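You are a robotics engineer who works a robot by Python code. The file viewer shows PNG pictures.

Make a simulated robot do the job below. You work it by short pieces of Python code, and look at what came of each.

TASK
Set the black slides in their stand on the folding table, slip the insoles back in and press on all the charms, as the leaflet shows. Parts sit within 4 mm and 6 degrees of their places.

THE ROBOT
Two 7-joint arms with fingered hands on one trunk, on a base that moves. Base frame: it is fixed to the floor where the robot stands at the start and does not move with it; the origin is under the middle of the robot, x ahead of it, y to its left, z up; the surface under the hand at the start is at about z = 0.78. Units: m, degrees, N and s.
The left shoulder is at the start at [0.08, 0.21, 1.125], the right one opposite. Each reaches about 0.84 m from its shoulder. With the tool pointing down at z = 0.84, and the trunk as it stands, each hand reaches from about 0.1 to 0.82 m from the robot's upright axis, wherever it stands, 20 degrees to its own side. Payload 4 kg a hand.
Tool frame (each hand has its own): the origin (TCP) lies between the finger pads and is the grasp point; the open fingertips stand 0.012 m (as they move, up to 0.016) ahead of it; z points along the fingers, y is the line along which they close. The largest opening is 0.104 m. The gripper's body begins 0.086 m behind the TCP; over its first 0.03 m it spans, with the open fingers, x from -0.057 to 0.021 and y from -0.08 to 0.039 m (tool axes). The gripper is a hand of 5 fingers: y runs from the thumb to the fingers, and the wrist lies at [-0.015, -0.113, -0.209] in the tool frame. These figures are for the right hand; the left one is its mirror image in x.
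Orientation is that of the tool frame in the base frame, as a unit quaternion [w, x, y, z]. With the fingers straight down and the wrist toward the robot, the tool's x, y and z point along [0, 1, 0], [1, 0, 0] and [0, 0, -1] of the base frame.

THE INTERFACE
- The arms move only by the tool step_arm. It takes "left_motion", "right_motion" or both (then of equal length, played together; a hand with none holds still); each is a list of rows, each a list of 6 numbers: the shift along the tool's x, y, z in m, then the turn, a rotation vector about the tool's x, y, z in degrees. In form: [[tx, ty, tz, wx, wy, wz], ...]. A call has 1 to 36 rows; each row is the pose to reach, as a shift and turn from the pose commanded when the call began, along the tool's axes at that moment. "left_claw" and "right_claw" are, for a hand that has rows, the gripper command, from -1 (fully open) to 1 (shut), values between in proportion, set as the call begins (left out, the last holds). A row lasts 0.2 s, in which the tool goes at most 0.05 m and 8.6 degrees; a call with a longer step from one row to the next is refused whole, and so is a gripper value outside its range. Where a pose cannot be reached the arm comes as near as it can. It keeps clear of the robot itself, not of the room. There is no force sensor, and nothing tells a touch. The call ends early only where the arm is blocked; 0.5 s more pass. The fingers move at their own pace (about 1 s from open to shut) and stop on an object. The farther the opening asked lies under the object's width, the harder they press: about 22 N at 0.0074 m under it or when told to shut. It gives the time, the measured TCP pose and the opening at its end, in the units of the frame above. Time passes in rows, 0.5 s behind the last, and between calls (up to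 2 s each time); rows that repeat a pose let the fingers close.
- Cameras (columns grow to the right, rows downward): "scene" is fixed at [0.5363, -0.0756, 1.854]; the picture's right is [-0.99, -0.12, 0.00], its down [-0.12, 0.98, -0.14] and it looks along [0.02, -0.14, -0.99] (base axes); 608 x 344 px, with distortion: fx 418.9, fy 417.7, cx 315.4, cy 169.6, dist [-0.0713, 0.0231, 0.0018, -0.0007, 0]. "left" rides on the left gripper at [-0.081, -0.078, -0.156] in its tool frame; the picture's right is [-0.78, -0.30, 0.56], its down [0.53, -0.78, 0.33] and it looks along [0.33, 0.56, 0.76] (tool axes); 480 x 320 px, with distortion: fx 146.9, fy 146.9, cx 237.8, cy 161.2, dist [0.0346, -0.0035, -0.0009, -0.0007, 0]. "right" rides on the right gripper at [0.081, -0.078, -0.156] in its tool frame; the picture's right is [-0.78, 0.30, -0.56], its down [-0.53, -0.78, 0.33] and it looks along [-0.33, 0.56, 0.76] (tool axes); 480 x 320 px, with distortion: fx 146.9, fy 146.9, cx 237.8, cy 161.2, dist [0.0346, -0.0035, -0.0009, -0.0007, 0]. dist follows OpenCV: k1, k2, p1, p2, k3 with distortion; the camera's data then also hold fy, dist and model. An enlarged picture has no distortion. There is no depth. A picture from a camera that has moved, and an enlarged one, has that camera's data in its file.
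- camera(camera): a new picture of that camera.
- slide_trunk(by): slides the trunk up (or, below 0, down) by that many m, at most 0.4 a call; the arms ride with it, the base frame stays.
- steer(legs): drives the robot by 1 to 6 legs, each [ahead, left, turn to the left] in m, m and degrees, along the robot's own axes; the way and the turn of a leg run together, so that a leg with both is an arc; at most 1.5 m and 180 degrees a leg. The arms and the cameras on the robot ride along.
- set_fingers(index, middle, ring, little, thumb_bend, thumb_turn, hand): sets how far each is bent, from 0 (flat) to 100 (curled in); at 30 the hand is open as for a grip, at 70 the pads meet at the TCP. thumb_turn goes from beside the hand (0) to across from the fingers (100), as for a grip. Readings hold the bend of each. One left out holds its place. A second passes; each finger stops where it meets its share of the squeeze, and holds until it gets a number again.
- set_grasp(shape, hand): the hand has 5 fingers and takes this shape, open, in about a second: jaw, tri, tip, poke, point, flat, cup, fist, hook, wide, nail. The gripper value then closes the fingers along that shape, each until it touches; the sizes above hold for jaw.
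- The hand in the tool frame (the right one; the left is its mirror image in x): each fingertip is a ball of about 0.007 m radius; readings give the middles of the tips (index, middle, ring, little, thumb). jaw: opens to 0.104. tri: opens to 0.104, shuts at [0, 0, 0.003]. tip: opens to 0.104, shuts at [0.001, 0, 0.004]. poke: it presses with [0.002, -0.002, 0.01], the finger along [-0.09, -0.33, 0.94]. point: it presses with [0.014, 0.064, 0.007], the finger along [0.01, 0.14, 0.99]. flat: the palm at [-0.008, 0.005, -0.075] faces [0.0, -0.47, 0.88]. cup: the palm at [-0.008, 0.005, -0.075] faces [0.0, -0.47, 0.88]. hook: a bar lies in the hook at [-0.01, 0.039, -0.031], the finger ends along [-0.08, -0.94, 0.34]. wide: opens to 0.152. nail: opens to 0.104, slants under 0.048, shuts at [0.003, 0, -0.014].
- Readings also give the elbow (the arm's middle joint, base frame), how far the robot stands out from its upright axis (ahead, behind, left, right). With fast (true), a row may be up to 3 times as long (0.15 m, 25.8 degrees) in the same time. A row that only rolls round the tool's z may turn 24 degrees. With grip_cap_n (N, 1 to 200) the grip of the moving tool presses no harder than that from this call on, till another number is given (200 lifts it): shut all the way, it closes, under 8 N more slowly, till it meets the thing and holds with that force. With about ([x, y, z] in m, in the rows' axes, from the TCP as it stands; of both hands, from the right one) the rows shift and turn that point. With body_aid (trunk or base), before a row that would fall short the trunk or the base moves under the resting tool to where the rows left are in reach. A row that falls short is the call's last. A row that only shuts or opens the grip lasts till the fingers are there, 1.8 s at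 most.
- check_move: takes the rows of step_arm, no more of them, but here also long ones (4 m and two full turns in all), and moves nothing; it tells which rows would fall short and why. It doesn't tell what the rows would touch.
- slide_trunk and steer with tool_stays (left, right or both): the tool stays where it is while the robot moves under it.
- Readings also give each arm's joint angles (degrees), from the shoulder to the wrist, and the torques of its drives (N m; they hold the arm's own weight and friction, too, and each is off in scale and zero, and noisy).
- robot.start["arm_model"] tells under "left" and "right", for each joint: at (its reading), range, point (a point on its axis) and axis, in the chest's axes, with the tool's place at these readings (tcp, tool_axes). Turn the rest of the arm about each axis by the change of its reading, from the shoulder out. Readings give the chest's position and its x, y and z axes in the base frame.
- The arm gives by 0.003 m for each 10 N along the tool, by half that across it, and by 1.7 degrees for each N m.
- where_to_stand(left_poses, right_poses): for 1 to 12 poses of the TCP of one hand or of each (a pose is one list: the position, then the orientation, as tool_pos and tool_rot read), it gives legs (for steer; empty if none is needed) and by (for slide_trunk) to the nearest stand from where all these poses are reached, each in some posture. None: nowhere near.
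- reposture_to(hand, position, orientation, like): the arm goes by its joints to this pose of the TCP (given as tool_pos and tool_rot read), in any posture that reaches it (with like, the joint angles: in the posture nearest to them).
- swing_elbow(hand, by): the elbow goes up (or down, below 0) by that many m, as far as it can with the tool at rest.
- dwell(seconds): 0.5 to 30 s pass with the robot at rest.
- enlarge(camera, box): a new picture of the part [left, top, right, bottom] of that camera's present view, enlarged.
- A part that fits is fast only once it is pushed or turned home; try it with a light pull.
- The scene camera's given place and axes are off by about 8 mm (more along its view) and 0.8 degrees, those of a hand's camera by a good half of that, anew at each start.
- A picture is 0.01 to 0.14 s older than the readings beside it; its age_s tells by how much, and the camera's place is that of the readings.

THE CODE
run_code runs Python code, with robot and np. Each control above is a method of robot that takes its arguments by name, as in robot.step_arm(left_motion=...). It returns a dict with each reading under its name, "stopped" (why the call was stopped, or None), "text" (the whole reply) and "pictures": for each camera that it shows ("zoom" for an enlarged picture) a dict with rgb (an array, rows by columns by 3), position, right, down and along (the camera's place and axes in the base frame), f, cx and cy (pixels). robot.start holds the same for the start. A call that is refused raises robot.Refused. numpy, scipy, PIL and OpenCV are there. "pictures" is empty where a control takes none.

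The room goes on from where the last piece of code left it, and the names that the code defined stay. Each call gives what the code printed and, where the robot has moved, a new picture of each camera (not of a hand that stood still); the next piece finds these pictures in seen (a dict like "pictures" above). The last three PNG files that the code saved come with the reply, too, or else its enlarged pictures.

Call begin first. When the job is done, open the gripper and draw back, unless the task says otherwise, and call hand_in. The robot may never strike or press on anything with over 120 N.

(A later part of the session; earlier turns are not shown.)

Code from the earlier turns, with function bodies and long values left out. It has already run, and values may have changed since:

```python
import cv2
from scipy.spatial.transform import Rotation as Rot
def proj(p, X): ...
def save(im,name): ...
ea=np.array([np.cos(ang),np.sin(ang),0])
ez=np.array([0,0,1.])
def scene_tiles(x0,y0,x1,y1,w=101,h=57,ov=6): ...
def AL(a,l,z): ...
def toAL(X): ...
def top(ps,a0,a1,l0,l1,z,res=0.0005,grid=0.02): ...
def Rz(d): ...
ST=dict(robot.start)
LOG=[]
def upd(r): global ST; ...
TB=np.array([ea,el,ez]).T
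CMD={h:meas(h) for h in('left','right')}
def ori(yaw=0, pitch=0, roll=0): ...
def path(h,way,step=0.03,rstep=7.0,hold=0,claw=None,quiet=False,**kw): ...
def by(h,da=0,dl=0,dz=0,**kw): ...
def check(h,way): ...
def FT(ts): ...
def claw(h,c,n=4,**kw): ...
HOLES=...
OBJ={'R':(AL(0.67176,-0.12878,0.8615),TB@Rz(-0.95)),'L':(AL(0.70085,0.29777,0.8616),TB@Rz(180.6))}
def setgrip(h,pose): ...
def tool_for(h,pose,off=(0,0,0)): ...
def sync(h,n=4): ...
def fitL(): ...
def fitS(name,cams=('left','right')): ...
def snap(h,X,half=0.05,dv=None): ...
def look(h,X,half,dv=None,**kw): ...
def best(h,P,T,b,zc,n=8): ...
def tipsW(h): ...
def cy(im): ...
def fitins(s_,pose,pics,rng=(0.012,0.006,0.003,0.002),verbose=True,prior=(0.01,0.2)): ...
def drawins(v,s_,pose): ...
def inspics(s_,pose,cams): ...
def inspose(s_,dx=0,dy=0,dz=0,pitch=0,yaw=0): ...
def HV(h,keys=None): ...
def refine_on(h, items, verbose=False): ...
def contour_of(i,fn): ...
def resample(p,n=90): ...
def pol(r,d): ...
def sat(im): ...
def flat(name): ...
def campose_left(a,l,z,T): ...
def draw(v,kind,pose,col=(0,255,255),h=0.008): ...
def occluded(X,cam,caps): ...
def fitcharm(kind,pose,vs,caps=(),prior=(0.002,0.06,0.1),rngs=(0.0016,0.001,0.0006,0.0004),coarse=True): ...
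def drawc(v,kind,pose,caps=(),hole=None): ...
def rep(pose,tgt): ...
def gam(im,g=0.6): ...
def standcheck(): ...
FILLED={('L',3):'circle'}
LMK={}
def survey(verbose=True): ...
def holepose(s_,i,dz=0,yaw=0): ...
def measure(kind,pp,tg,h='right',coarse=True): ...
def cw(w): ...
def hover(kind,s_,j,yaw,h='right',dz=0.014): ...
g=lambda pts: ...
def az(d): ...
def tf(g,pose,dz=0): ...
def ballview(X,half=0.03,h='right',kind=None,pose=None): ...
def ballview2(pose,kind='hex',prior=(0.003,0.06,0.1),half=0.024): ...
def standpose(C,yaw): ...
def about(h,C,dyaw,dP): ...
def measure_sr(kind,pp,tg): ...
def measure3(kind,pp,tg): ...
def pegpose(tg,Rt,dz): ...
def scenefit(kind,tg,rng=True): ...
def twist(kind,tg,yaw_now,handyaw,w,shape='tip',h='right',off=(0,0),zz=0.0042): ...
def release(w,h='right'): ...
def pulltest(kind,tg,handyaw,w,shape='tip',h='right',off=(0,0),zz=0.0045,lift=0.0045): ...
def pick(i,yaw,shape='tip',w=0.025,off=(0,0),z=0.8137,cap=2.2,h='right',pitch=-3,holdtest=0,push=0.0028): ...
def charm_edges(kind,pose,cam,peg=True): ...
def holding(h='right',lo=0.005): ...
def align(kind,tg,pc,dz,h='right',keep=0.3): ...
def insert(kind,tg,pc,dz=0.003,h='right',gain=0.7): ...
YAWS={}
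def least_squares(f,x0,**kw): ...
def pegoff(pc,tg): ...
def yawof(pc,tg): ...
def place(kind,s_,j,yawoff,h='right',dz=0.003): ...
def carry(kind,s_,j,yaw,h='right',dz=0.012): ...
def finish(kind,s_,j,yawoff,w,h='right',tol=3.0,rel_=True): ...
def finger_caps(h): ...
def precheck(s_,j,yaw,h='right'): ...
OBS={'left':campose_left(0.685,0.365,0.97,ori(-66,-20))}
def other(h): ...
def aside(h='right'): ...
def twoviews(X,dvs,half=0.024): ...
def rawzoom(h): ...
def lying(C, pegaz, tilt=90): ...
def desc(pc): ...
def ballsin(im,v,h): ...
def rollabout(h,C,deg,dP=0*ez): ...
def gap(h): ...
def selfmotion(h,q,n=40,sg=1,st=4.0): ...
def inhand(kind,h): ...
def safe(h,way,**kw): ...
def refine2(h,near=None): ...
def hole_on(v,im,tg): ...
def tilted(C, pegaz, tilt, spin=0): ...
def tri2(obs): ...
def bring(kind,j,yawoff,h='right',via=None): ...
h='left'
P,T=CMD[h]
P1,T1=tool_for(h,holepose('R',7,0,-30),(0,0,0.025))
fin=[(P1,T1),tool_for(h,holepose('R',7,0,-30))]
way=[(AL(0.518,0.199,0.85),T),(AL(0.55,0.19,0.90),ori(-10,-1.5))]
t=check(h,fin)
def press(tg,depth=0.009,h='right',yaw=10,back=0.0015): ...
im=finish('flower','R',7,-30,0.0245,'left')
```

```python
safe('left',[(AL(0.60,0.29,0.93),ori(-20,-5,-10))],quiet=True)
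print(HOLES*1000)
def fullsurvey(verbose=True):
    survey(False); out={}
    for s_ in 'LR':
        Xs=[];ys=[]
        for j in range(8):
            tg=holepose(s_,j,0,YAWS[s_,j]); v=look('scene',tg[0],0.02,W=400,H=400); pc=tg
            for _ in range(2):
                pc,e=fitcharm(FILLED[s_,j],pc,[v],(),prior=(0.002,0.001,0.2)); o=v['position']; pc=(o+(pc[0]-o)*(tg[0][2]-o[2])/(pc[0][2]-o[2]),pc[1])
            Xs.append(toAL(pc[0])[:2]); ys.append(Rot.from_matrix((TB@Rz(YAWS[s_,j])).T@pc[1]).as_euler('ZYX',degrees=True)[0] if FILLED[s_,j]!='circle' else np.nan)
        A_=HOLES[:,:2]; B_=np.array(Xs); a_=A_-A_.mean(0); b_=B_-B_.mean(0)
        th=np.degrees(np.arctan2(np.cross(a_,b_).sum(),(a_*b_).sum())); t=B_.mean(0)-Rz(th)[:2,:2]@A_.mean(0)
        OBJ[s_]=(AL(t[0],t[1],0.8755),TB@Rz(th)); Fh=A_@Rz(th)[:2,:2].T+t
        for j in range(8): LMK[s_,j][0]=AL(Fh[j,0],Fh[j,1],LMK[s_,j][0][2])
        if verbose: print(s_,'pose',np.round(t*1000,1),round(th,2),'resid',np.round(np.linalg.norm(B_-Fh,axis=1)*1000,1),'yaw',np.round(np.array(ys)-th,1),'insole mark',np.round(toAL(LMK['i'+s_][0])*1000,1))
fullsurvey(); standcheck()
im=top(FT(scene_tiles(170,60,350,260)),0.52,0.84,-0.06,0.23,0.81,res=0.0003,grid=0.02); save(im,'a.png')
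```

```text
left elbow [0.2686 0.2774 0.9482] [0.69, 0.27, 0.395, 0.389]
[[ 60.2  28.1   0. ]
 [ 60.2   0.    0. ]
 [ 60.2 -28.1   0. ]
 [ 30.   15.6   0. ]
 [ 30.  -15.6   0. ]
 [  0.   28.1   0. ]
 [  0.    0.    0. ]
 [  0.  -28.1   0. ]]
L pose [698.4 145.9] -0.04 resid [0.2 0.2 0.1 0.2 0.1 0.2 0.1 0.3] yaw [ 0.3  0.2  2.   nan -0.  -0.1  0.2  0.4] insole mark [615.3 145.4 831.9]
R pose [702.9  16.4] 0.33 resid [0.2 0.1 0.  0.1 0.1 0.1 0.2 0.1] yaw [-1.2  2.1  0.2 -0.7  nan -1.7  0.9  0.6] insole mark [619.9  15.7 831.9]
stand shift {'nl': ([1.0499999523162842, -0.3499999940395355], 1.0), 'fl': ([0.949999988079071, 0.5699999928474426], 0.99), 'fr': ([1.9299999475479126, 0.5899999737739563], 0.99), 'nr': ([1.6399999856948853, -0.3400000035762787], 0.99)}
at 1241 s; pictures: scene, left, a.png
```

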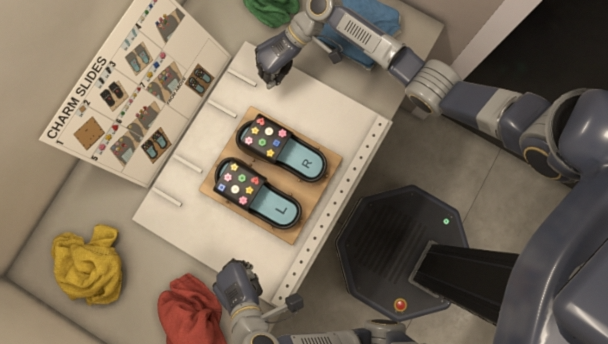

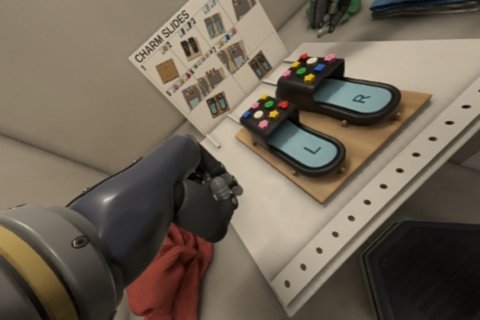

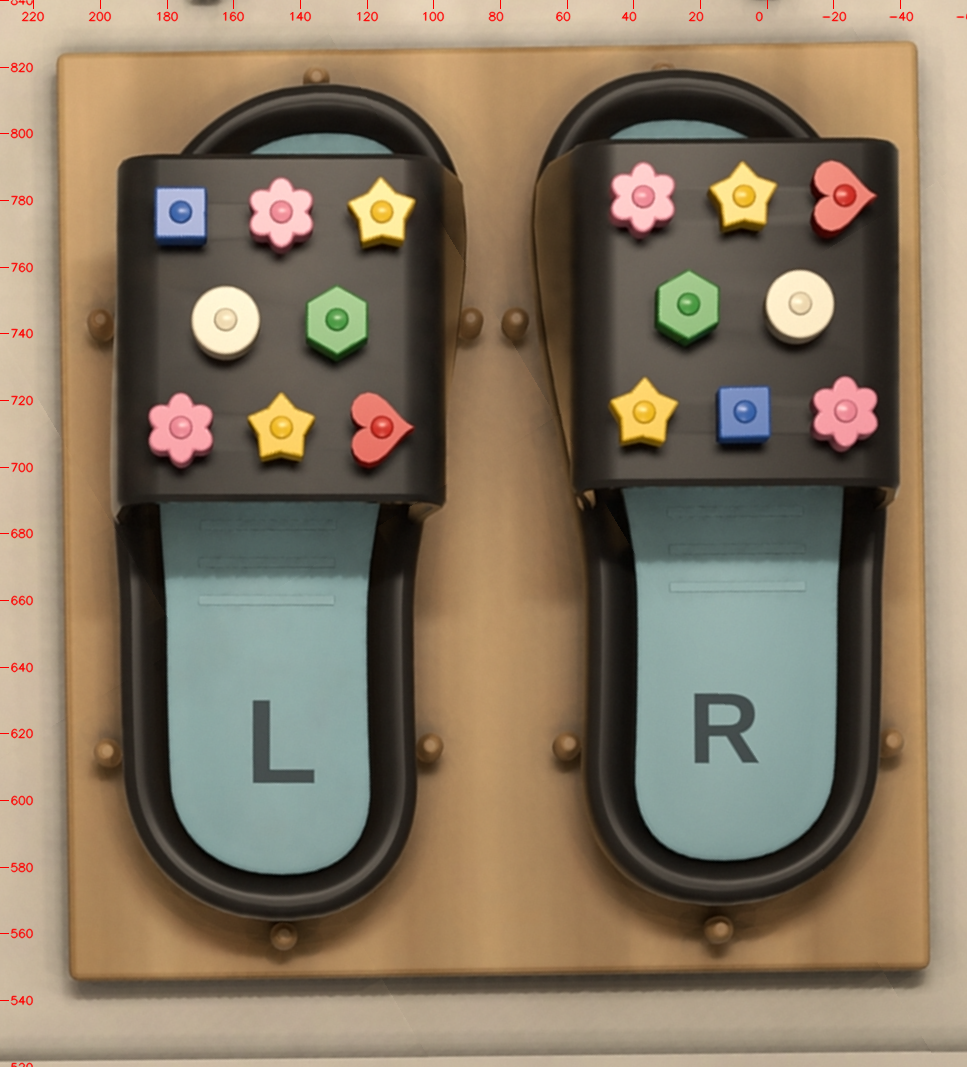

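```python
def cands(kind):
    # (closing azimuth, offset in slide frame (a,l) m, opening)
    A2=lambda d:np.array([np.cos(np.radians(d)),np.sin(np.radians(d))])
    if kind=='square': return [(y,np.zeros(2),0.019) for y in(0,90,-90)]
    if kind=='flower': return [(y,np.zeros(2),0.0215) for y in(30,-30,90,-90)]
    if kind=='hex': return [(y,np.zeros(2),0.022) for y in(30,-30,90,-90)]+[(y,np.zeros(2),0.0235) for y in(0,60,-60)]
    if kind=='circle': return [(y,np.zeros(2),0.0235) for y in range(-90,91,10)]
    if kind=='star':
        out=[]
        for tp in (0,72,144,-72,-144):
            for y in (tp+90,tp-90):
                y=(y+180)%360-180
                if abs(y)<=90: out.append((y,-0.004*A2(tp),0.018))
        return out
    if kind=='heart':
        o=0.0019*A2(47)-0.0013*A2(137); return [(47,o,0.021),(-47,o*[-1,1],0.021),(0,np.array([0,0.0035]),0.024)]
def clear(j,y,off,w):
    d=np.array([np.cos(np.radians(y)),np.sin(np.radians(y))]); c=HOLES[j,:2]+off; m=1
    for p,r in((c+d*(w/2+0.006),0.0066),(c+d*(w/2+0.010),0.0055),(c-d*(w/2+0.0085),0.0078),(c-d*(w/2+0.0125),0.006)):
        for k in range(8):
            if k!=j: m=min(m,np.linalg.norm(p-HOLES[k,:2])-0.0095-r)
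    return m
PLAN={}
for s_ in 'RL':
    for j in range(8):
        cs=sorted([(round(clear(j,*c)*1000,1),c[0],c[1],c[2]) for c in cands(FILLED[s_,j])],key=lambda x:-min(x[0],3)+abs(x[1]+25)*0.005)
        PLAN[s_,j]=cs; print(s_,j,FILLED[s_,j],[(c[0],c[1]) for c in cs[:4]])
```

```text
R 0 flower [(np.float64(8.4), -30), (np.float64(-5.4), 30), (np.float64(-7.6), -90), (np.float64(-10.6), 90)]
R 1 star [(np.float64(-0.2), -18), (np.float64(-0.2), 18), (np.float64(-3.7), -54), (np.float64(-3.7), 54)]
R 2 heart [(np.float64(4.5), 47), (np.float64(-2.3), -47), (np.float64(-4.8), 0)]
R 3 hex [(np.float64(1.5), -60), (np.float64(-0.3), 60), (np.float64(-1.7), 0), (np.float64(-4.8), -90)]
R 4 circle [(np.float64(1.5), 60), (np.float64(-0.3), -60), (np.float64(-0.1), 50), (np.float64(-0.8), -50)]
R 5 star [(np.float64(10.8), 18), (np.float64(0.6), -54), (np.float64(-1.5), -18), (np.float64(-3.7), 54)]
R 6 square [(np.float64(3.8), 0), (np.float64(-9.4), -90), (np.float64(-9.4), 90)]
R 7 flower [(np.float64(7.6), -30), (np.float64(-2.8), 30), (np.float64(-7.6), 90), (np.float64(-10.6), -90)]
L 0 square [(np.float64(-0.6), 0), (np.float64(-6.4), -90), (np.float64(-9.4), 90)]
L 1 flower [(np.float64(-4.7), -30), (np.float64(-4.7), 30), (np.float64(-10.6), -90), (np.float64(-10.6), 90)]
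L 2 star [(np.float64(5.8), 54), (np.float64(1.4), 18), (np.float64(-2.6), -18), (np.float64(-3.7), -54)]
L 3 circle [(np.float64(1.5), -60), (np.float64(-0.1), -50), (np.float64(-0.3), 60), (np.float64(-0.8), 50)]
L 4 hex [(np.float64(1.5), 60), (np.float64(-0.3), -60), (np.float64(-1.7), 0), (np.float64(-5.1), -30)]
L 5 flower [(np.float64(7.6), 30), (np.float64(-2.8), -30), (np.float64(-7.6), -90), (np.float64(-10.6), 90)]
L 6 star [(np.float64(-0.6), -18), (np.float64(-0.6), 18), (np.float64(-3.7), -54), (np.float64(-3.7), 54)]
L 7 heart [(np.float64(3.2), -47), (np.float64(-0.9), 47), (np.float64(-3.0), 0)]
at 1241 s; pictures: none, as the robot has not moved
```

```python
PLAN['L',1]=[(1.2,0,np.zeros(2),0.0235)]
RES={}
def pull(s_,j,c,h,lift=0.004):
    _,y,off,w=c; tg=holepose(s_,j,0,YAWS[s_,j]); T=OBJ[s_][1]@TB.T@ori(y,-1.5); X=tg[0]+OBJ[s_][1]@np.array([off[0],off[1],0])+T[:,1]*0.0012
    t=check(h,[(X+ez*0.04,T),(X+ez*0.004,T)])
    if not t.startswith('every'): print(s_,j,'unreachable',t[:120]); return None
    LOG.clear(); ob=other(h)
    path(h,[(X+ez*0.04,T)],claw=cw(w),quiet=True); path(h,[(X+ez*0.028,T)],quiet=True); path(h,[(X+ez*0.019,T)],step=0.005,hold=1,quiet=True)
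    L_=LOG[-3:]; dp=np.mean([m[0]-c_[0] for _,c_,m in L_],0); CMD[h]=(CMD[h][0]+dp,CMD[h][1])
    path(h,[(X+ez*0.016,T),(X+ez*0.0038,T)],step=0.003,hold=1,quiet=True)
    claw(h,1,n=6,grip_cap_n=3); g0=gap(h)
    Xv=OBJ[s_][0]+AL(0.03,0,0.006)
    v1=look(ob,Xv,0.055,W=660,H=330,gam=0.6)
    by(h,dz=lift,step=0.0014,quiet=True); g1=gap(h)
    v2=look(ob,Xv,0.055,W=660,H=330,gam=0.6)
    by(h,dz=-lift+0.0003,step=0.0014,quiet=True); claw(h,cw(w+0.001),n=3); by(h,dz=0.012,step=0.003,quiet=True); by(h,dz=0.02,step=0.01,quiet=True)
    g_1,g_2=[v['rgb'].astype(np.float32) for v in(v1,v2)]; rise={}
    for k in range(8):
        Xk=holepose(s_,k)[0]; u,w_=np.round(proj(v1,Xk)).astype(int); pxm=v1['f']/np.linalg.norm(Xk-v1['position'])/1000
        if not(50<u<610 and 50<w_<300): continue
        m=cv2.matchTemplate(g_2[w_-46:w_+28,u-44:u+44],g_1[w_-12:w_+16,u-28:u+28],cv2.TM_CCOEFF_NORMED); _,sc,_,lc=cv2.minMaxLoc(m)
        if sc>0.85: rise[k]=round(-(lc[1]-34)/pxm/0.93,1)
    print(s_,j,FILLED[s_,j],'gap',g0,g1,'rise of charm',rise.get(j),'others',[float(rise[k]) for k in rise if k!=j]); RES[s_,j]=rise
    return np.hstack([v1['rgb'],v2['rgb']])
upd(robot.set_grasp(shape='tip',hand='left')); claw('left',cw(0.022),n=5)
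safe('left',[(AL(0.66,0.15,0.935),ori(-30,-1.5,-5))],quiet=True)
ims=[pull('R',j,PLAN['R',j][0],'left') for j in (7,6)]
save(np.vstack([i for i in ims if i is not None]),'a.png')
```

```text
left elbow [0.3343 0.3003 0.9657] [0.691, 0.27, 0.314, 0.389]
R 7 flower gap 14.6 14.6 rise of charm 1.3 others [0.6, 0.9, 1.3, 1.9, 1.2, 0.6, 0.9]
R 6 square gap 12.0 12.0 rise of charm 0.0 others [0.0, -0.2, -0.2, 0.0, 0.0, 0.2, 0.0]
at 1272 s; pictures: scene, left, a.png
```

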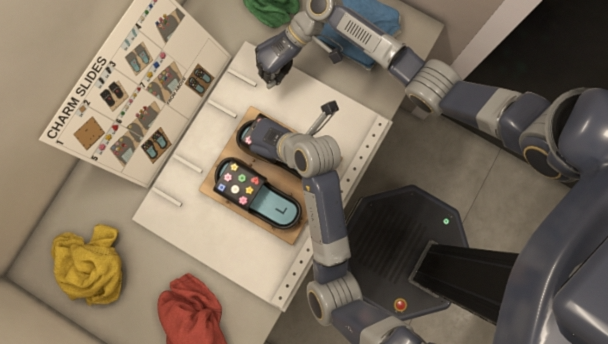

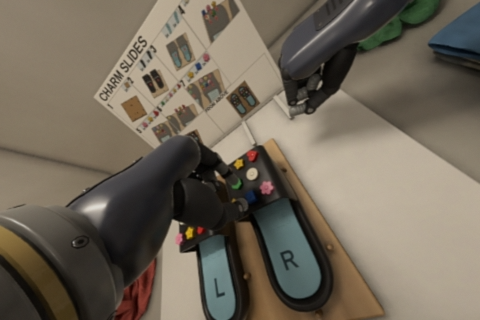

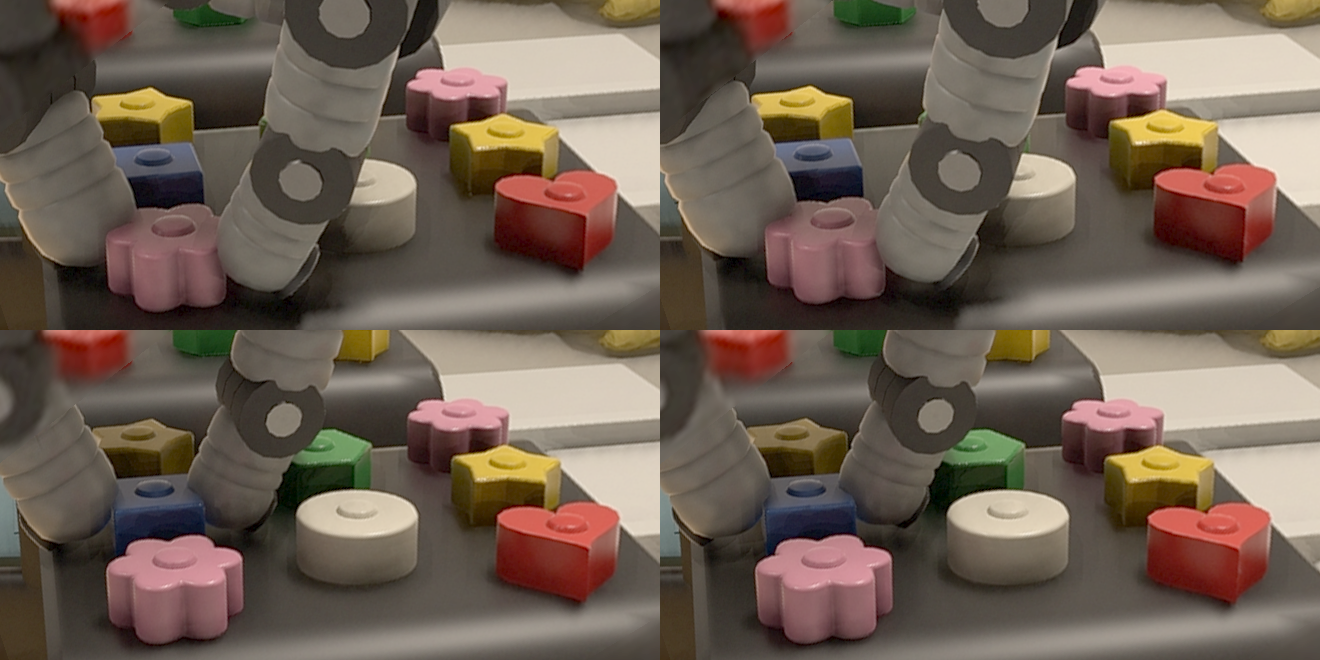

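```python
def pull(s_,j,c,h,zz=0.0045):
    _,y,off,w=c; tg=holepose(s_,j,0,YAWS[s_,j]); T=OBJ[s_][1]@TB.T@ori(y,-1.5); X=tg[0]+OBJ[s_][1]@np.array([off[0],off[1],0])+T[:,1]*0.0012
    t=check(h,[(X+ez*0.04,T),(X+ez*0.004,T)])
    if not t.startswith('every'): print(s_,j,'unreachable',t[:120]); return None
    LOG.clear(); ob=other(h)
    path(h,[(X+ez*0.04,T)],claw=cw(w),quiet=True); path(h,[(X+ez*0.028,T)],quiet=True); path(h,[(X+ez*0.019,T)],step=0.005,hold=1,quiet=True)
    L_=LOG[-3:]; dp=np.mean([m[0]-c_[0] for _,c_,m in L_],0); CMD[h]=(CMD[h][0]+dp,CMD[h][1])
    path(h,[(X+ez*0.016,T),(X+ez*zz,T)],step=0.003,hold=1,quiet=True)
    claw(h,1,n=6,grip_cap_n=3); g0=gap(h)
    Xv=OBJ[s_][0]+AL(0.03,0,0.006)
    p0=robot.camera(camera=ob)['pictures'][ob]
    v1=look(ob,Xv,0.055,W=660,H=330,gam=0.6); tot=0
    for d in (0.0036,0.0015,0.0015,0.0015):
        by(h,dz=d,step=0.0015,quiet=True); tot+=d
        v2=look(ob,Xv,0.055,W=660,H=330,gam=0.6)
        g_1,g_2=[v['rgb'].astype(np.float32) for v in(v1,v2)]; rise={}
        for k in range(8):
            Xk=holepose(s_,k)[0]; u,w_=np.round(proj(v1,Xk)).astype(int); pxm=v1['f']/np.linalg.norm(Xk-v1['position'])/1000
            if not(50<u<610 and 50<w_<300): continue
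            m=cv2.matchTemplate(g_2[w_-46:w_+28,u-44:u+44],g_1[w_-12:w_+16,u-28:u+28],cv2.TM_CCOEFF_NORMED); _,sc,_,lc=cv2.minMaxLoc(m)
            if sc>0.85: rise[k]=round(-(lc[1]-34)/pxm/0.93,1)
        if max(rise.values(),default=9)>=1.5: break
    g1=gap(h)
    by(h,dz=-tot+0.0005,step=0.0015,quiet=True); claw(h,cw(w+0.001),n=3); by(h,dz=0.012,step=0.003,quiet=True); by(h,dz=0.02,step=0.01,quiet=True)
    print(s_,j,FILLED[s_,j],'gap',g0,g1,'lift',round(tot*1000,1),'rise of charm',rise.get(j),'others',{k:float(rise[k]) for k in rise if k!=j}); RES[s_,j]=rise
    return np.hstack([v1['rgb'],v2['rgb']])
def relocate(h):
    safe(h,[(AL(0.60,0.29 if h=='left' else -0.13,0.93),ori(-20 if h=='left' else 20,-5,-10 if h=='left' else 10))],quiet=True); fullsurvey()
relocate('left')
safe('left',[(AL(0.66,0.15,0.935),ori(-30,-1.5,-5))],quiet=True)
ims=[pull('R',j,PLAN['R',j][0],'left') for j in (6,0,3)]
save(np.vstack([i for i in ims if i is not None]),'a.png')
```

```text
left elbow [0.269  0.2754 0.9508] [0.69, 0.27, 0.396, 0.389]
L pose [698.4 145.9] -0.07 resid [0.3 0.2 0.1 0.2 0.1 0.2 0.  0.2] yaw [ 0.5  0.3  2.1  nan  0.4 -0.1  0.2  0.4] insole mark [615.4 145.4 831.9]
R pose [702.2  16. ] -0.64 resid [0.2 0.1 0.1 0.1 0.1 0.1 0.3 0.1] yaw [-1.   2.3  0.2 -0.7  nan -1.8  0.8  0.4] insole mark [619.2  16.7 831.9]
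left elbow [0.3351 0.2948 0.9613] [0.69, 0.27, 0.309, 0.389]
R 6 square gap 12.2 10.5 lift 3.6 rise of charm 1.9 others {0: 1.0, 1: 1.1, 2: 1.3, 4: 1.7, 5: 2.0, 7: 2.2}
R 0 flower gap 14.9 14.0 lift 3.6 rise of charm 2.8 others {1: 2.2, 2: 1.7, 3: 2.1, 4: 1.5, 5: 2.0, 6: 1.4, 7: 0.8}
R 3 hex gap 17.8 17.8 lift 5.1 rise of charm 3.8 others {0: 4.3, 1: 3.7, 2: 3.1, 4: 3.2, 5: 3.9, 6: 3.2, 7: 2.7}
at 1313 s; pictures: scene, left, a.png
```

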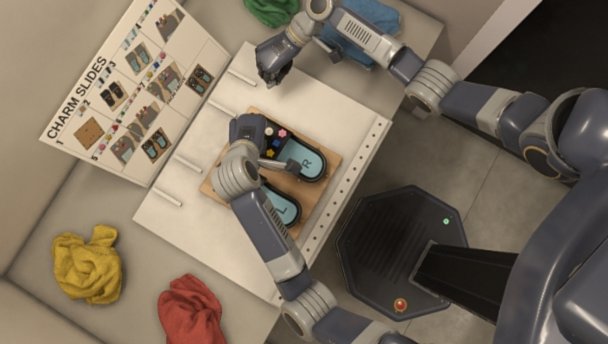

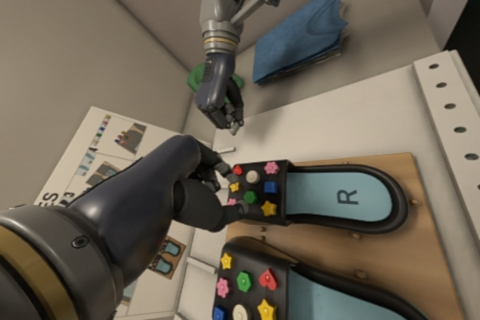

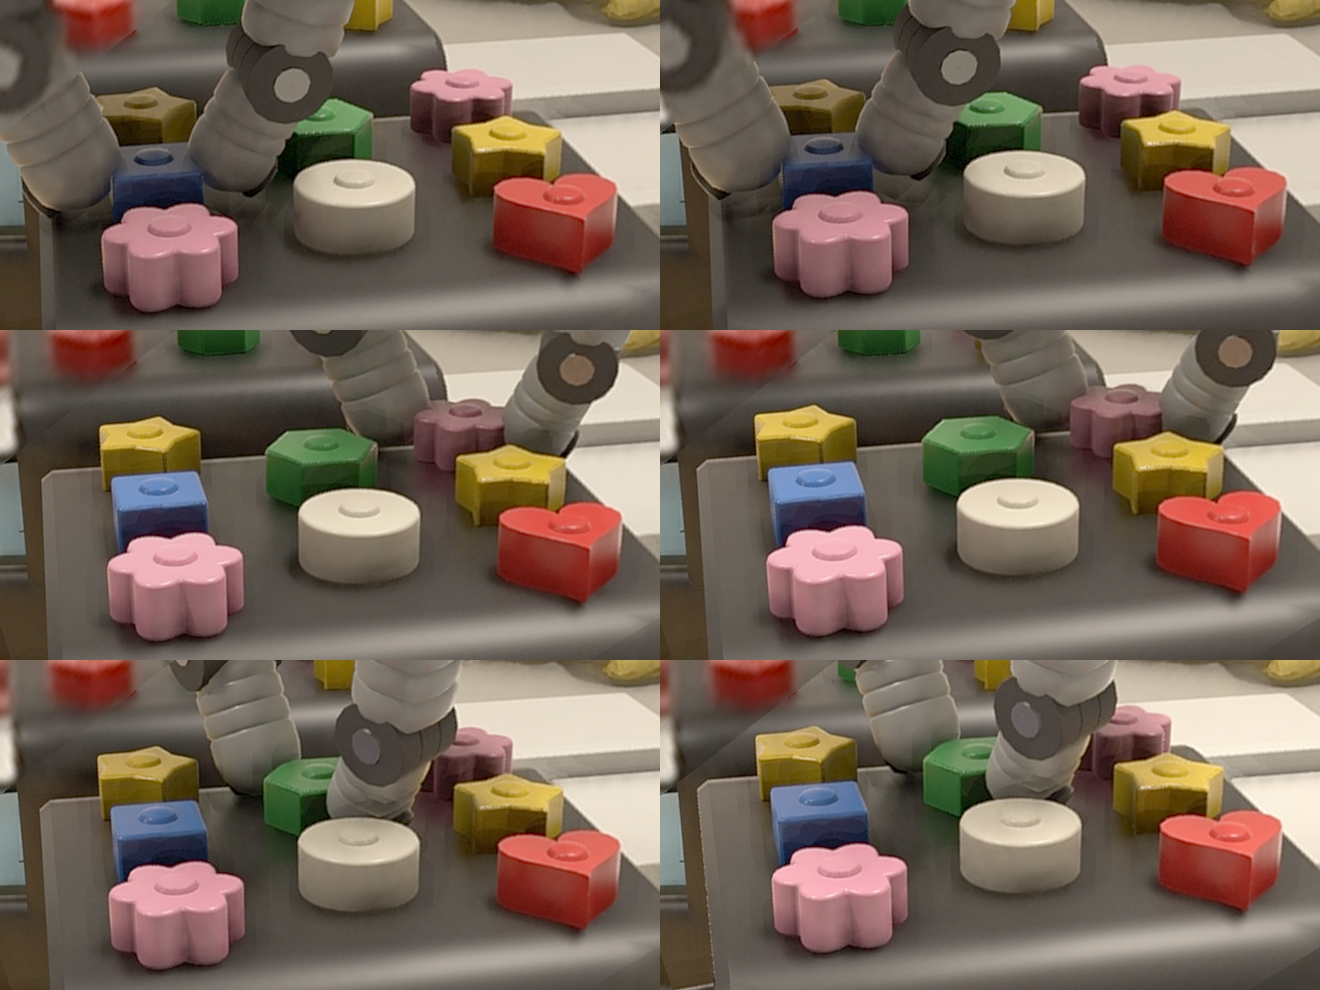

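```python
def relocate(h,verbose=False):
    path(h,[(AL(0.62,0.29 if h=='left' else -0.13,0.93),ori(-20 if h=='left' else 20,-5,-10 if h=='left' else 10))],quiet=True); fullsurvey(verbose)
    print('   slides',[(np.round(toAL(OBJ[s_][0])[:2]*1000,1).tolist(),round(float(np.degrees(Rot.from_matrix(TB.T@OBJ[s_][1]).as_rotvec()[2])),2)) for s_ in 'LR'])
    path(h,[(AL(0.66,0.17 if h=='left' else -0.02,0.935),ori(-30 if h=='left' else 20,-1.5,-5 if h=='left' else 5))],quiet=True)
ims=[]
for j,c in ((1,PLAN['R',1][0]),(5,PLAN['R',5][0]),(4,PLAN['R',4][1])):
    relocate('left'); print(c[1]); ims.append(pull('R',j,c,'left'))
save(np.vstack([i for i in ims if i is not None]),'a.png')
```

```text
slides [([698.4, 145.9], -0.05), ([703.1, 16.4], -0.02)]
-18
R 1 star gap 11.5 13.2 lift 3.6 rise of charm 1.3 others {0: 1.2, 2: 1.5, 3: 1.1, 4: 1.3, 5: 1.0, 6: 1.1, 7: 1.1}
   slides [([698.4, 145.9], -0.06), ([703.2, 16.0], 0.18)]
18
R 5 star gap 11.7 12.1 lift 3.6 rise of charm 2.3 others {0: 2.0, 1: 1.3, 2: 0.5, 3: 1.9, 4: 1.0, 6: 1.4, 7: 0.8}
   slides [([698.4, 145.9], -0.04), ([703.1, 18.0], 0.75)]
-60
R 4 circle gap 15.1 11.4 lift 3.6 rise of charm None others {0: 4.9, 2: -0.2, 5: 0.0, 6: -0.2, 7: -0.3}
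at 1363 s; pictures: scene, left, a.png
```

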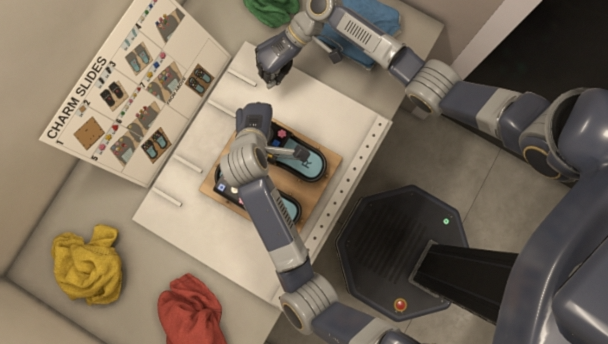

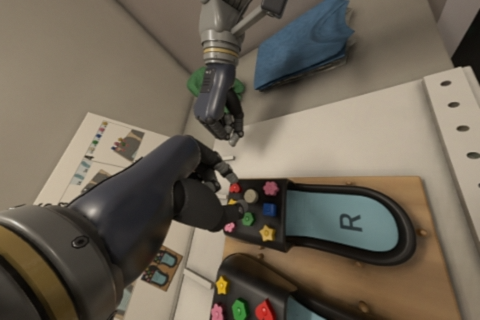

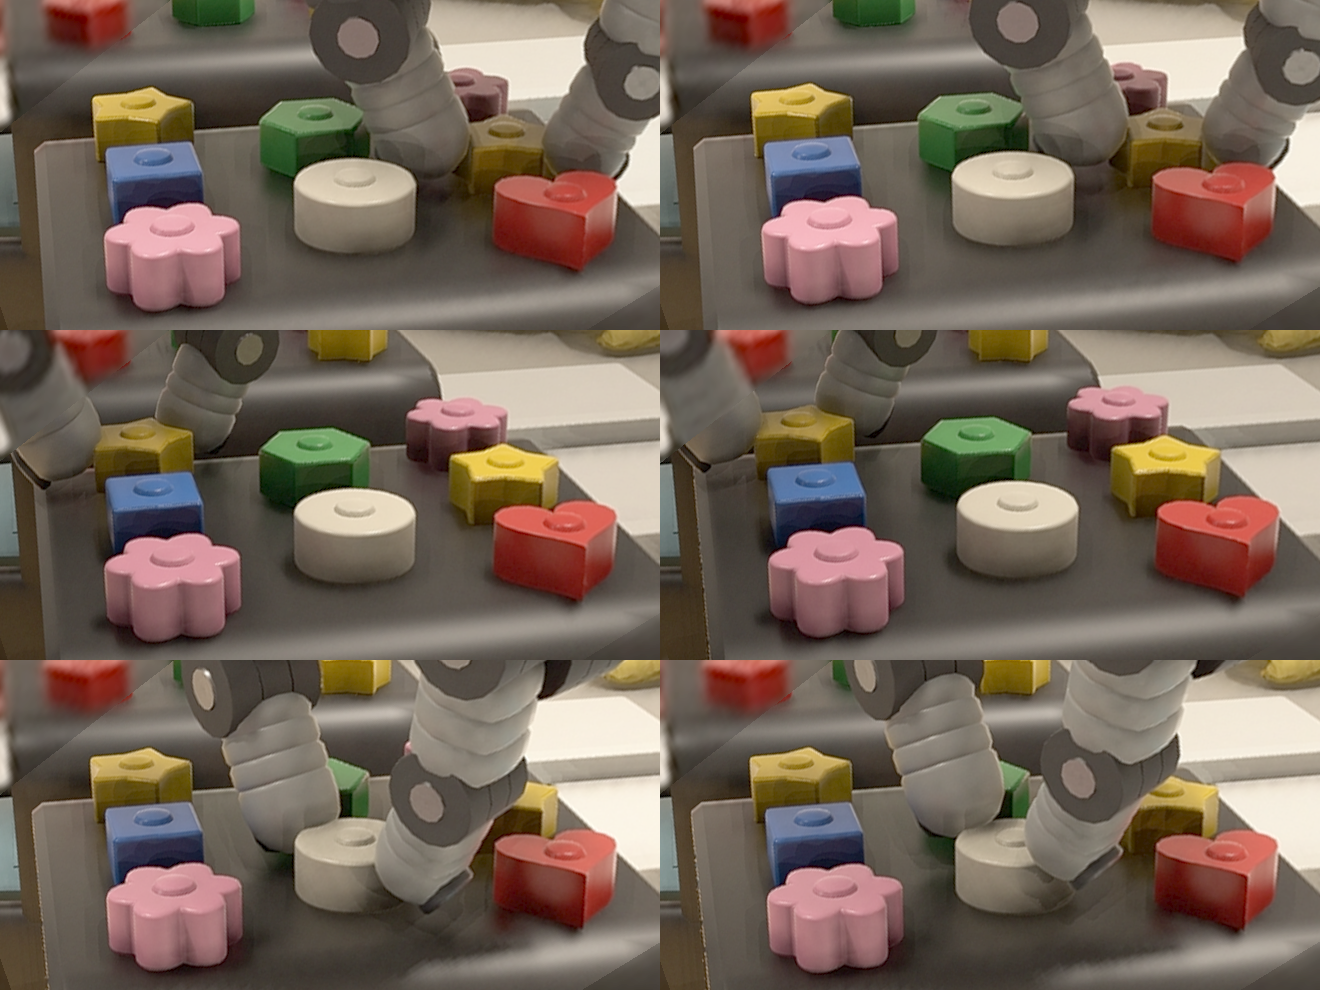

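```python
ims=[]
for j,c in ((7,PLAN['L',7][0]),(6,PLAN['L',6][0]),(2,PLAN['L',2][1])):
    relocate('left'); print(c[1]); ims.append(pull('L',j,c,'left',zz=0.004)); print(ST['stands out'])
save(np.vstack([i for i in ims if i is not None]),'a.png')
```

```text
slides [([698.4, 145.8], -0.04), ([703.2, 17.6], 0.88)]
-47
L 7 heart gap 13.8 13.8 lift 3.6 rise of charm 2.5 others {0: 0.8, 1: 1.5, 2: 2.0, 3: 1.3, 4: 2.1, 5: 1.3, 6: 2.0}
[0.69, 0.27, 0.331, 0.389]
   slides [([698.1, 145.3], 0.42), ([703.2, 17.6], 0.83)]
-18
L 6 star gap 11.8 11.8 lift 3.6 rise of charm 2.1 others {0: 1.0, 1: 0.9, 2: 0.7, 3: 1.5, 4: 1.4, 5: 2.1, 7: 2.0}
[0.69, 0.27, 0.314, 0.389]
   slides [([699.3, 146.3], -0.98), ([703.2, 17.6], 0.83)]
18
L 2 star gap 11.4 11.4 lift 3.6 rise of charm 1.8 others {0: 1.7, 1: 1.8, 3: 1.5, 4: 1.5, 5: 1.1, 6: 1.2, 7: 1.3}
[0.69, 0.27, 0.289, 0.389]
at 1411 s; pictures: scene, left, a.png
```

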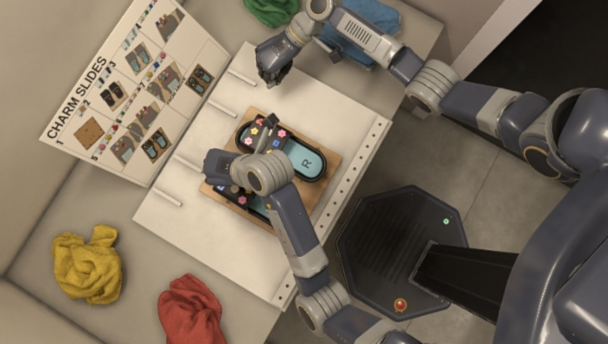

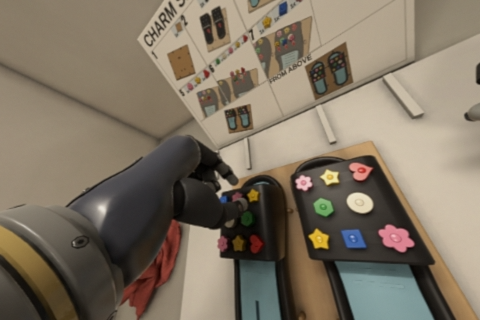

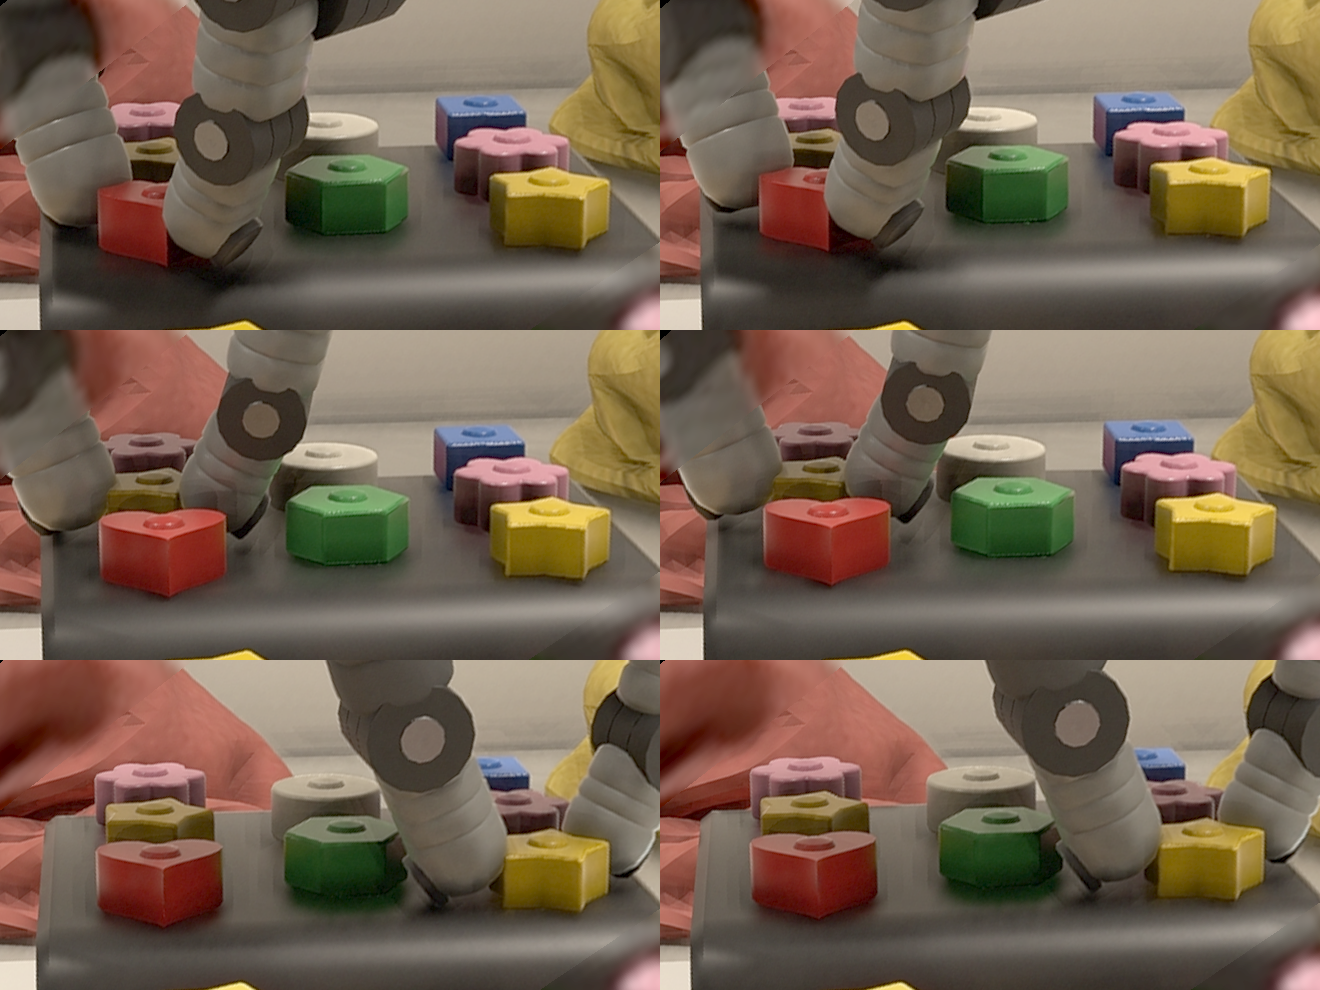

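```python
ims=[]
for j,c in ((0,PLAN['L',0][0]),(1,PLAN['L',1][0]),(5,PLAN['L',5][0])):
    relocate('left'); print(c[1]); ims.append(pull('L',j,c,'left',zz=0.004)); print(ST['stands out'])
save(np.vstack([i for i in ims if i is not None]),'a.png')
```

```text
slides [([699.7, 146.3], -0.98), ([703.2, 17.6], 0.84)]
0
L 0 square gap 11.8 11.8 lift 3.6 rise of charm 2.5 others {1: 1.6, 2: 0.7, 3: 1.9, 4: 0.9, 5: 2.1, 6: 1.2, 7: 0.3}
[0.691, 0.27, 0.32, 0.389]
   slides [([700.5, 147.0], -0.87), ([703.2, 17.6], 0.83)]
0
L 1 flower gap 15.6 15.6 lift 5.1 rise of charm 2.4 others {0: 2.3, 2: 2.3, 3: 2.0, 4: 2.1, 5: 1.7, 6: 1.6, 7: 1.6}
[0.69, 0.27, 0.314, 0.389]
   slides [([700.4, 147.6], -0.45), ([703.2, 17.6], 0.84)]
30
L 5 flower gap 14.4 14.4 lift 5.1 rise of charm 2.1 others {0: 2.1, 1: 1.4, 2: 0.8, 3: 1.9, 4: 1.0, 6: 1.4, 7: 0.7}
[0.69, 0.27, 0.299, 0.389]
at 1461 s; pictures: scene, left, a.png
```

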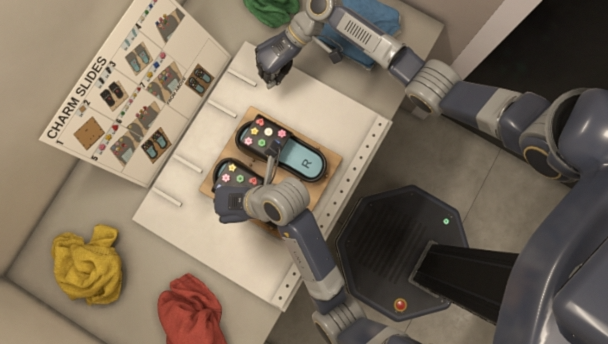

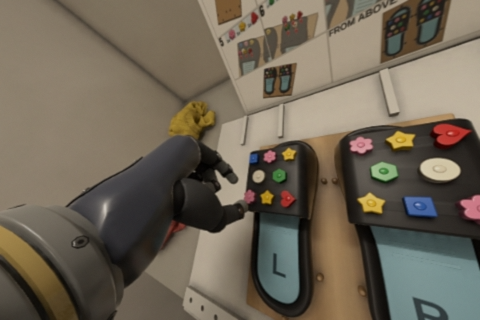

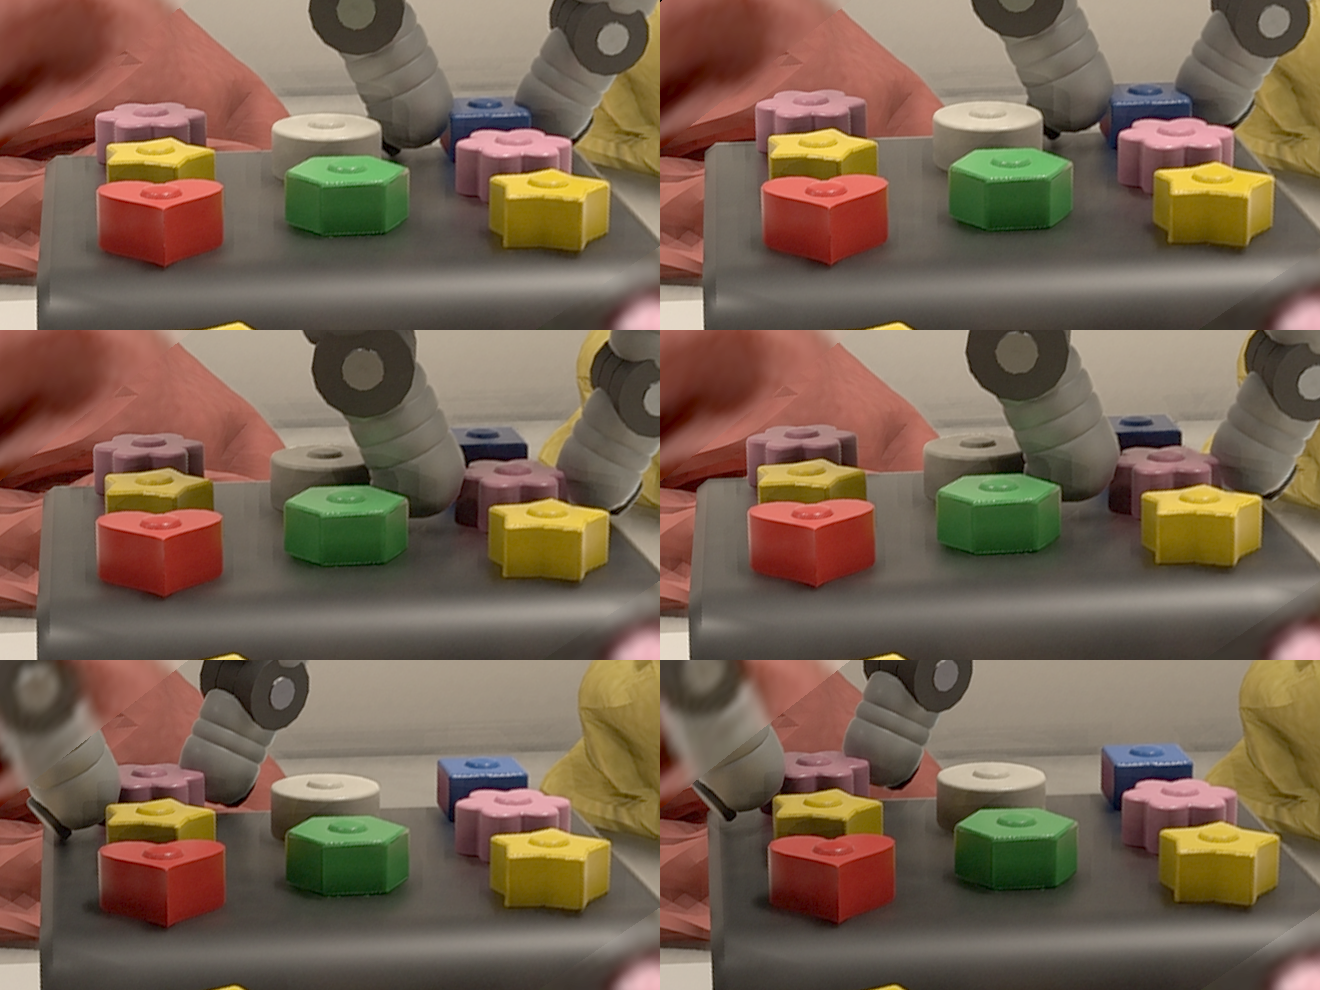

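```python
GOAL={'L':(697.8,147.0,0.7),'R':(699.3,17.2,0.7)}
def slidepose(s_): return np.r_[toAL(OBJ[s_][0])[:2]*1000,np.degrees(Rot.from_matrix(TB.T@OBJ[s_][1]).as_rotvec()[2])]
def nudge(s_,h,j=6,gain=1.0,zz=0.0046,lift=0.002):
    d=(np.array(GOAL[s_])-slidepose(s_))*gain; print('nudge',s_,np.round(d,2))
    _,y,off,w=PLAN[s_,j][0]; tg=holepose(s_,j,0,YAWS[s_,j]); T=OBJ[s_][1]@TB.T@ori(y,-1.5); X=tg[0]+OBJ[s_][1]@np.array([off[0],off[1],0])+T[:,1]*0.0012
    if not check(h,[(X+ez*0.04,T),(X+ez*0.004,T)]).startswith('every'): print('unreachable'); return
    LOG.clear()
    path(h,[(X+ez*0.04,T)],claw=cw(w),quiet=True); path(h,[(X+ez*0.028,T)],quiet=True); path(h,[(X+ez*0.019,T)],step=0.005,hold=1,quiet=True)
    L_=LOG[-3:]; dp=np.mean([m[0]-c_[0] for _,c_,m in L_],0); CMD[h]=(CMD[h][0]+dp,CMD[h][1])
    path(h,[(X+ez*0.016,T),(X+ez*zz,T)],step=0.003,hold=1,quiet=True)
    claw(h,1,n=6,grip_cap_n=3)
    by(h,dz=lift,step=0.001,quiet=True)
    path(h,[about(h,OBJ[s_][0],d[2],AL(d[0],d[1],0)/1000)],step=0.0008,rstep=0.5,hold=1,quiet=True)
    by(h,dz=-lift,step=0.001,quiet=True); claw(h,cw(w+0.001),n=3); by(h,dz=0.012,step=0.003,quiet=True); by(h,dz=0.02,step=0.01,quiet=True)
relocate('left'); nudge('L','left'); relocate('left',True); standcheck()
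```

```text
slides [([701.5, 149.0], 0.45), ([703.2, 17.6], 0.84)]
nudge L [-3.73 -2.02  0.25]
L pose [698.9 148. ] -0.16 resid [0.2 0.2 0.2 0.2 0.  0.2 0.1 0.3] yaw [ 0.4  0.4  1.9  nan  1.2 -0.1  0.1  0.5] insole mark [615.9 147.7 831.9]
R pose [703.2  17.6] 0.84 resid [0.1 0.2 0.  0.1 0.1 0.1 0.2 0.2] yaw [-1.   2.3  0.3 -0.9  nan -1.7  0.8  0.5] insole mark [620.3  16.1 831.9]
   slides [([698.9, 148.0], -0.16), ([703.2, 17.6], 0.84)]
stand shift {'nl': ([1.4700000286102295, 0.10999999940395355], 0.95), 'fl': ([0.9800000190734863, 0.5400000214576721], 0.97), 'fr': ([2.069999933242798, 0.5099999904632568], 0.99), 'nr': ([1.75, -0.4300000071525574], 0.99)}
at 1480 s; pictures: scene, left, 5175_zoom.png, 5176_zoom.png, 5177_zoom.png
```

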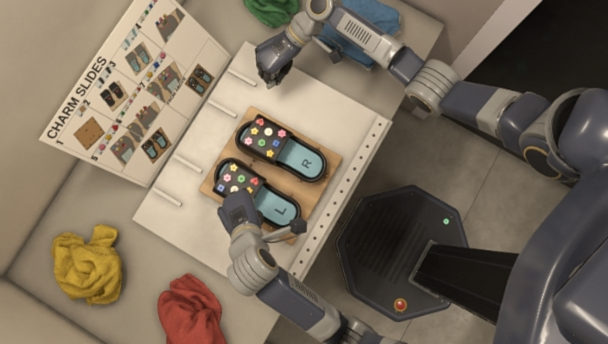

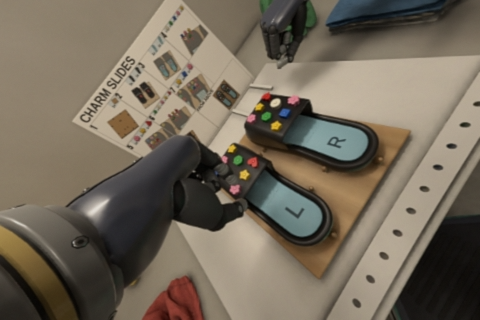

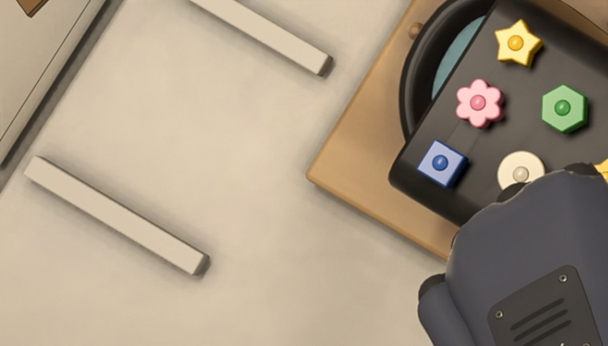

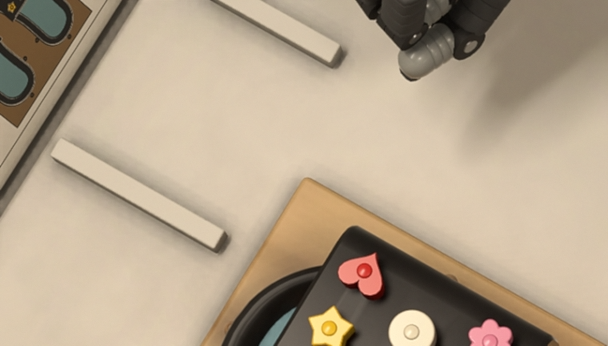

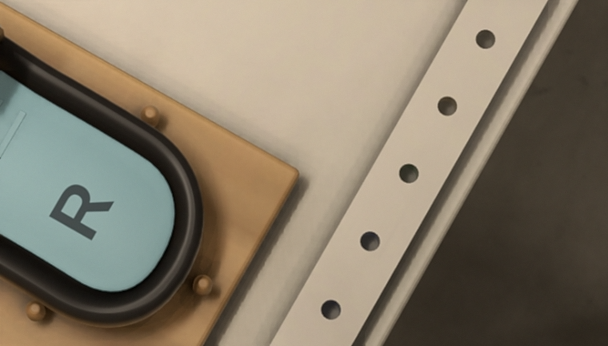

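```python
nudge('L','left'); relocate('left')
upd(robot.set_grasp(shape='fist',hand='left'))
Po,To=OBS['left']; Po2=Po+AL(0,-0.06,0.02)
ok=safe('left',[(AL(0.68,0.22,0.95),ori(-35,-10)),(Po2+ez*0.07,To),(Po2,To)],quiet=True)
Pr,Tr=CMD['right']
ok2=safe('right',[(Pr+ez*0.07,Tr),(AL(0.70,-0.10,0.94),ori(35,-10))],quiet=True)
ACT='right'; h='right'
upd(robot.set_grasp(shape='tip',hand='right')); claw('right',cw(0.022),n=5)
ims=[]
for j,c in ((2,PLAN['R',2][0]),(4,PLAN['R',4][0])):
    relocate('right'); print(c[1]); ims.append(pull('R',j,c,'right',zz=0.0036)); print(ST['stands out'])
save(np.vstack([i for i in ims if i is not None]),'a.png')
```

```text
nudge L [-1.1  -1.02  0.86]
   slides [([699.3, 145.3], 0.33), ([703.2, 17.6], 0.84)]
left elbow [0.4523 0.3416 1.0423] [0.694, 0.27, 0.405, 0.388]
right elbow [ 0.3334 -0.2017  0.9614] [0.694, 0.27, 0.405, 0.292]
   slides [([699.3, 145.3], 0.37), ([703.2, 17.6], 0.82)]
47
R 2 heart gap 12.7 13.7 lift 5.1 rise of charm 2.0 others {0: 0.8, 1: 1.5, 3: 1.0, 4: 1.7, 5: 0.8, 6: 1.2, 7: 1.7}
[0.693, 0.27, 0.405, 0.302]
   slides [([699.3, 145.3], 0.36), ([703.5, 16.5], 1.65)]
60
R 4 circle gap 16.2 14.8 lift 5.1 rise of charm 1.1 others {0: 0.3, 1: 0.9, 2: 1.6, 3: 0.5, 5: 0.0, 6: 0.7, 7: 1.3}
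[0.693, 0.27, 0.405, 0.31]
at 1537 s; pictures: scene, right, left, a.png
```

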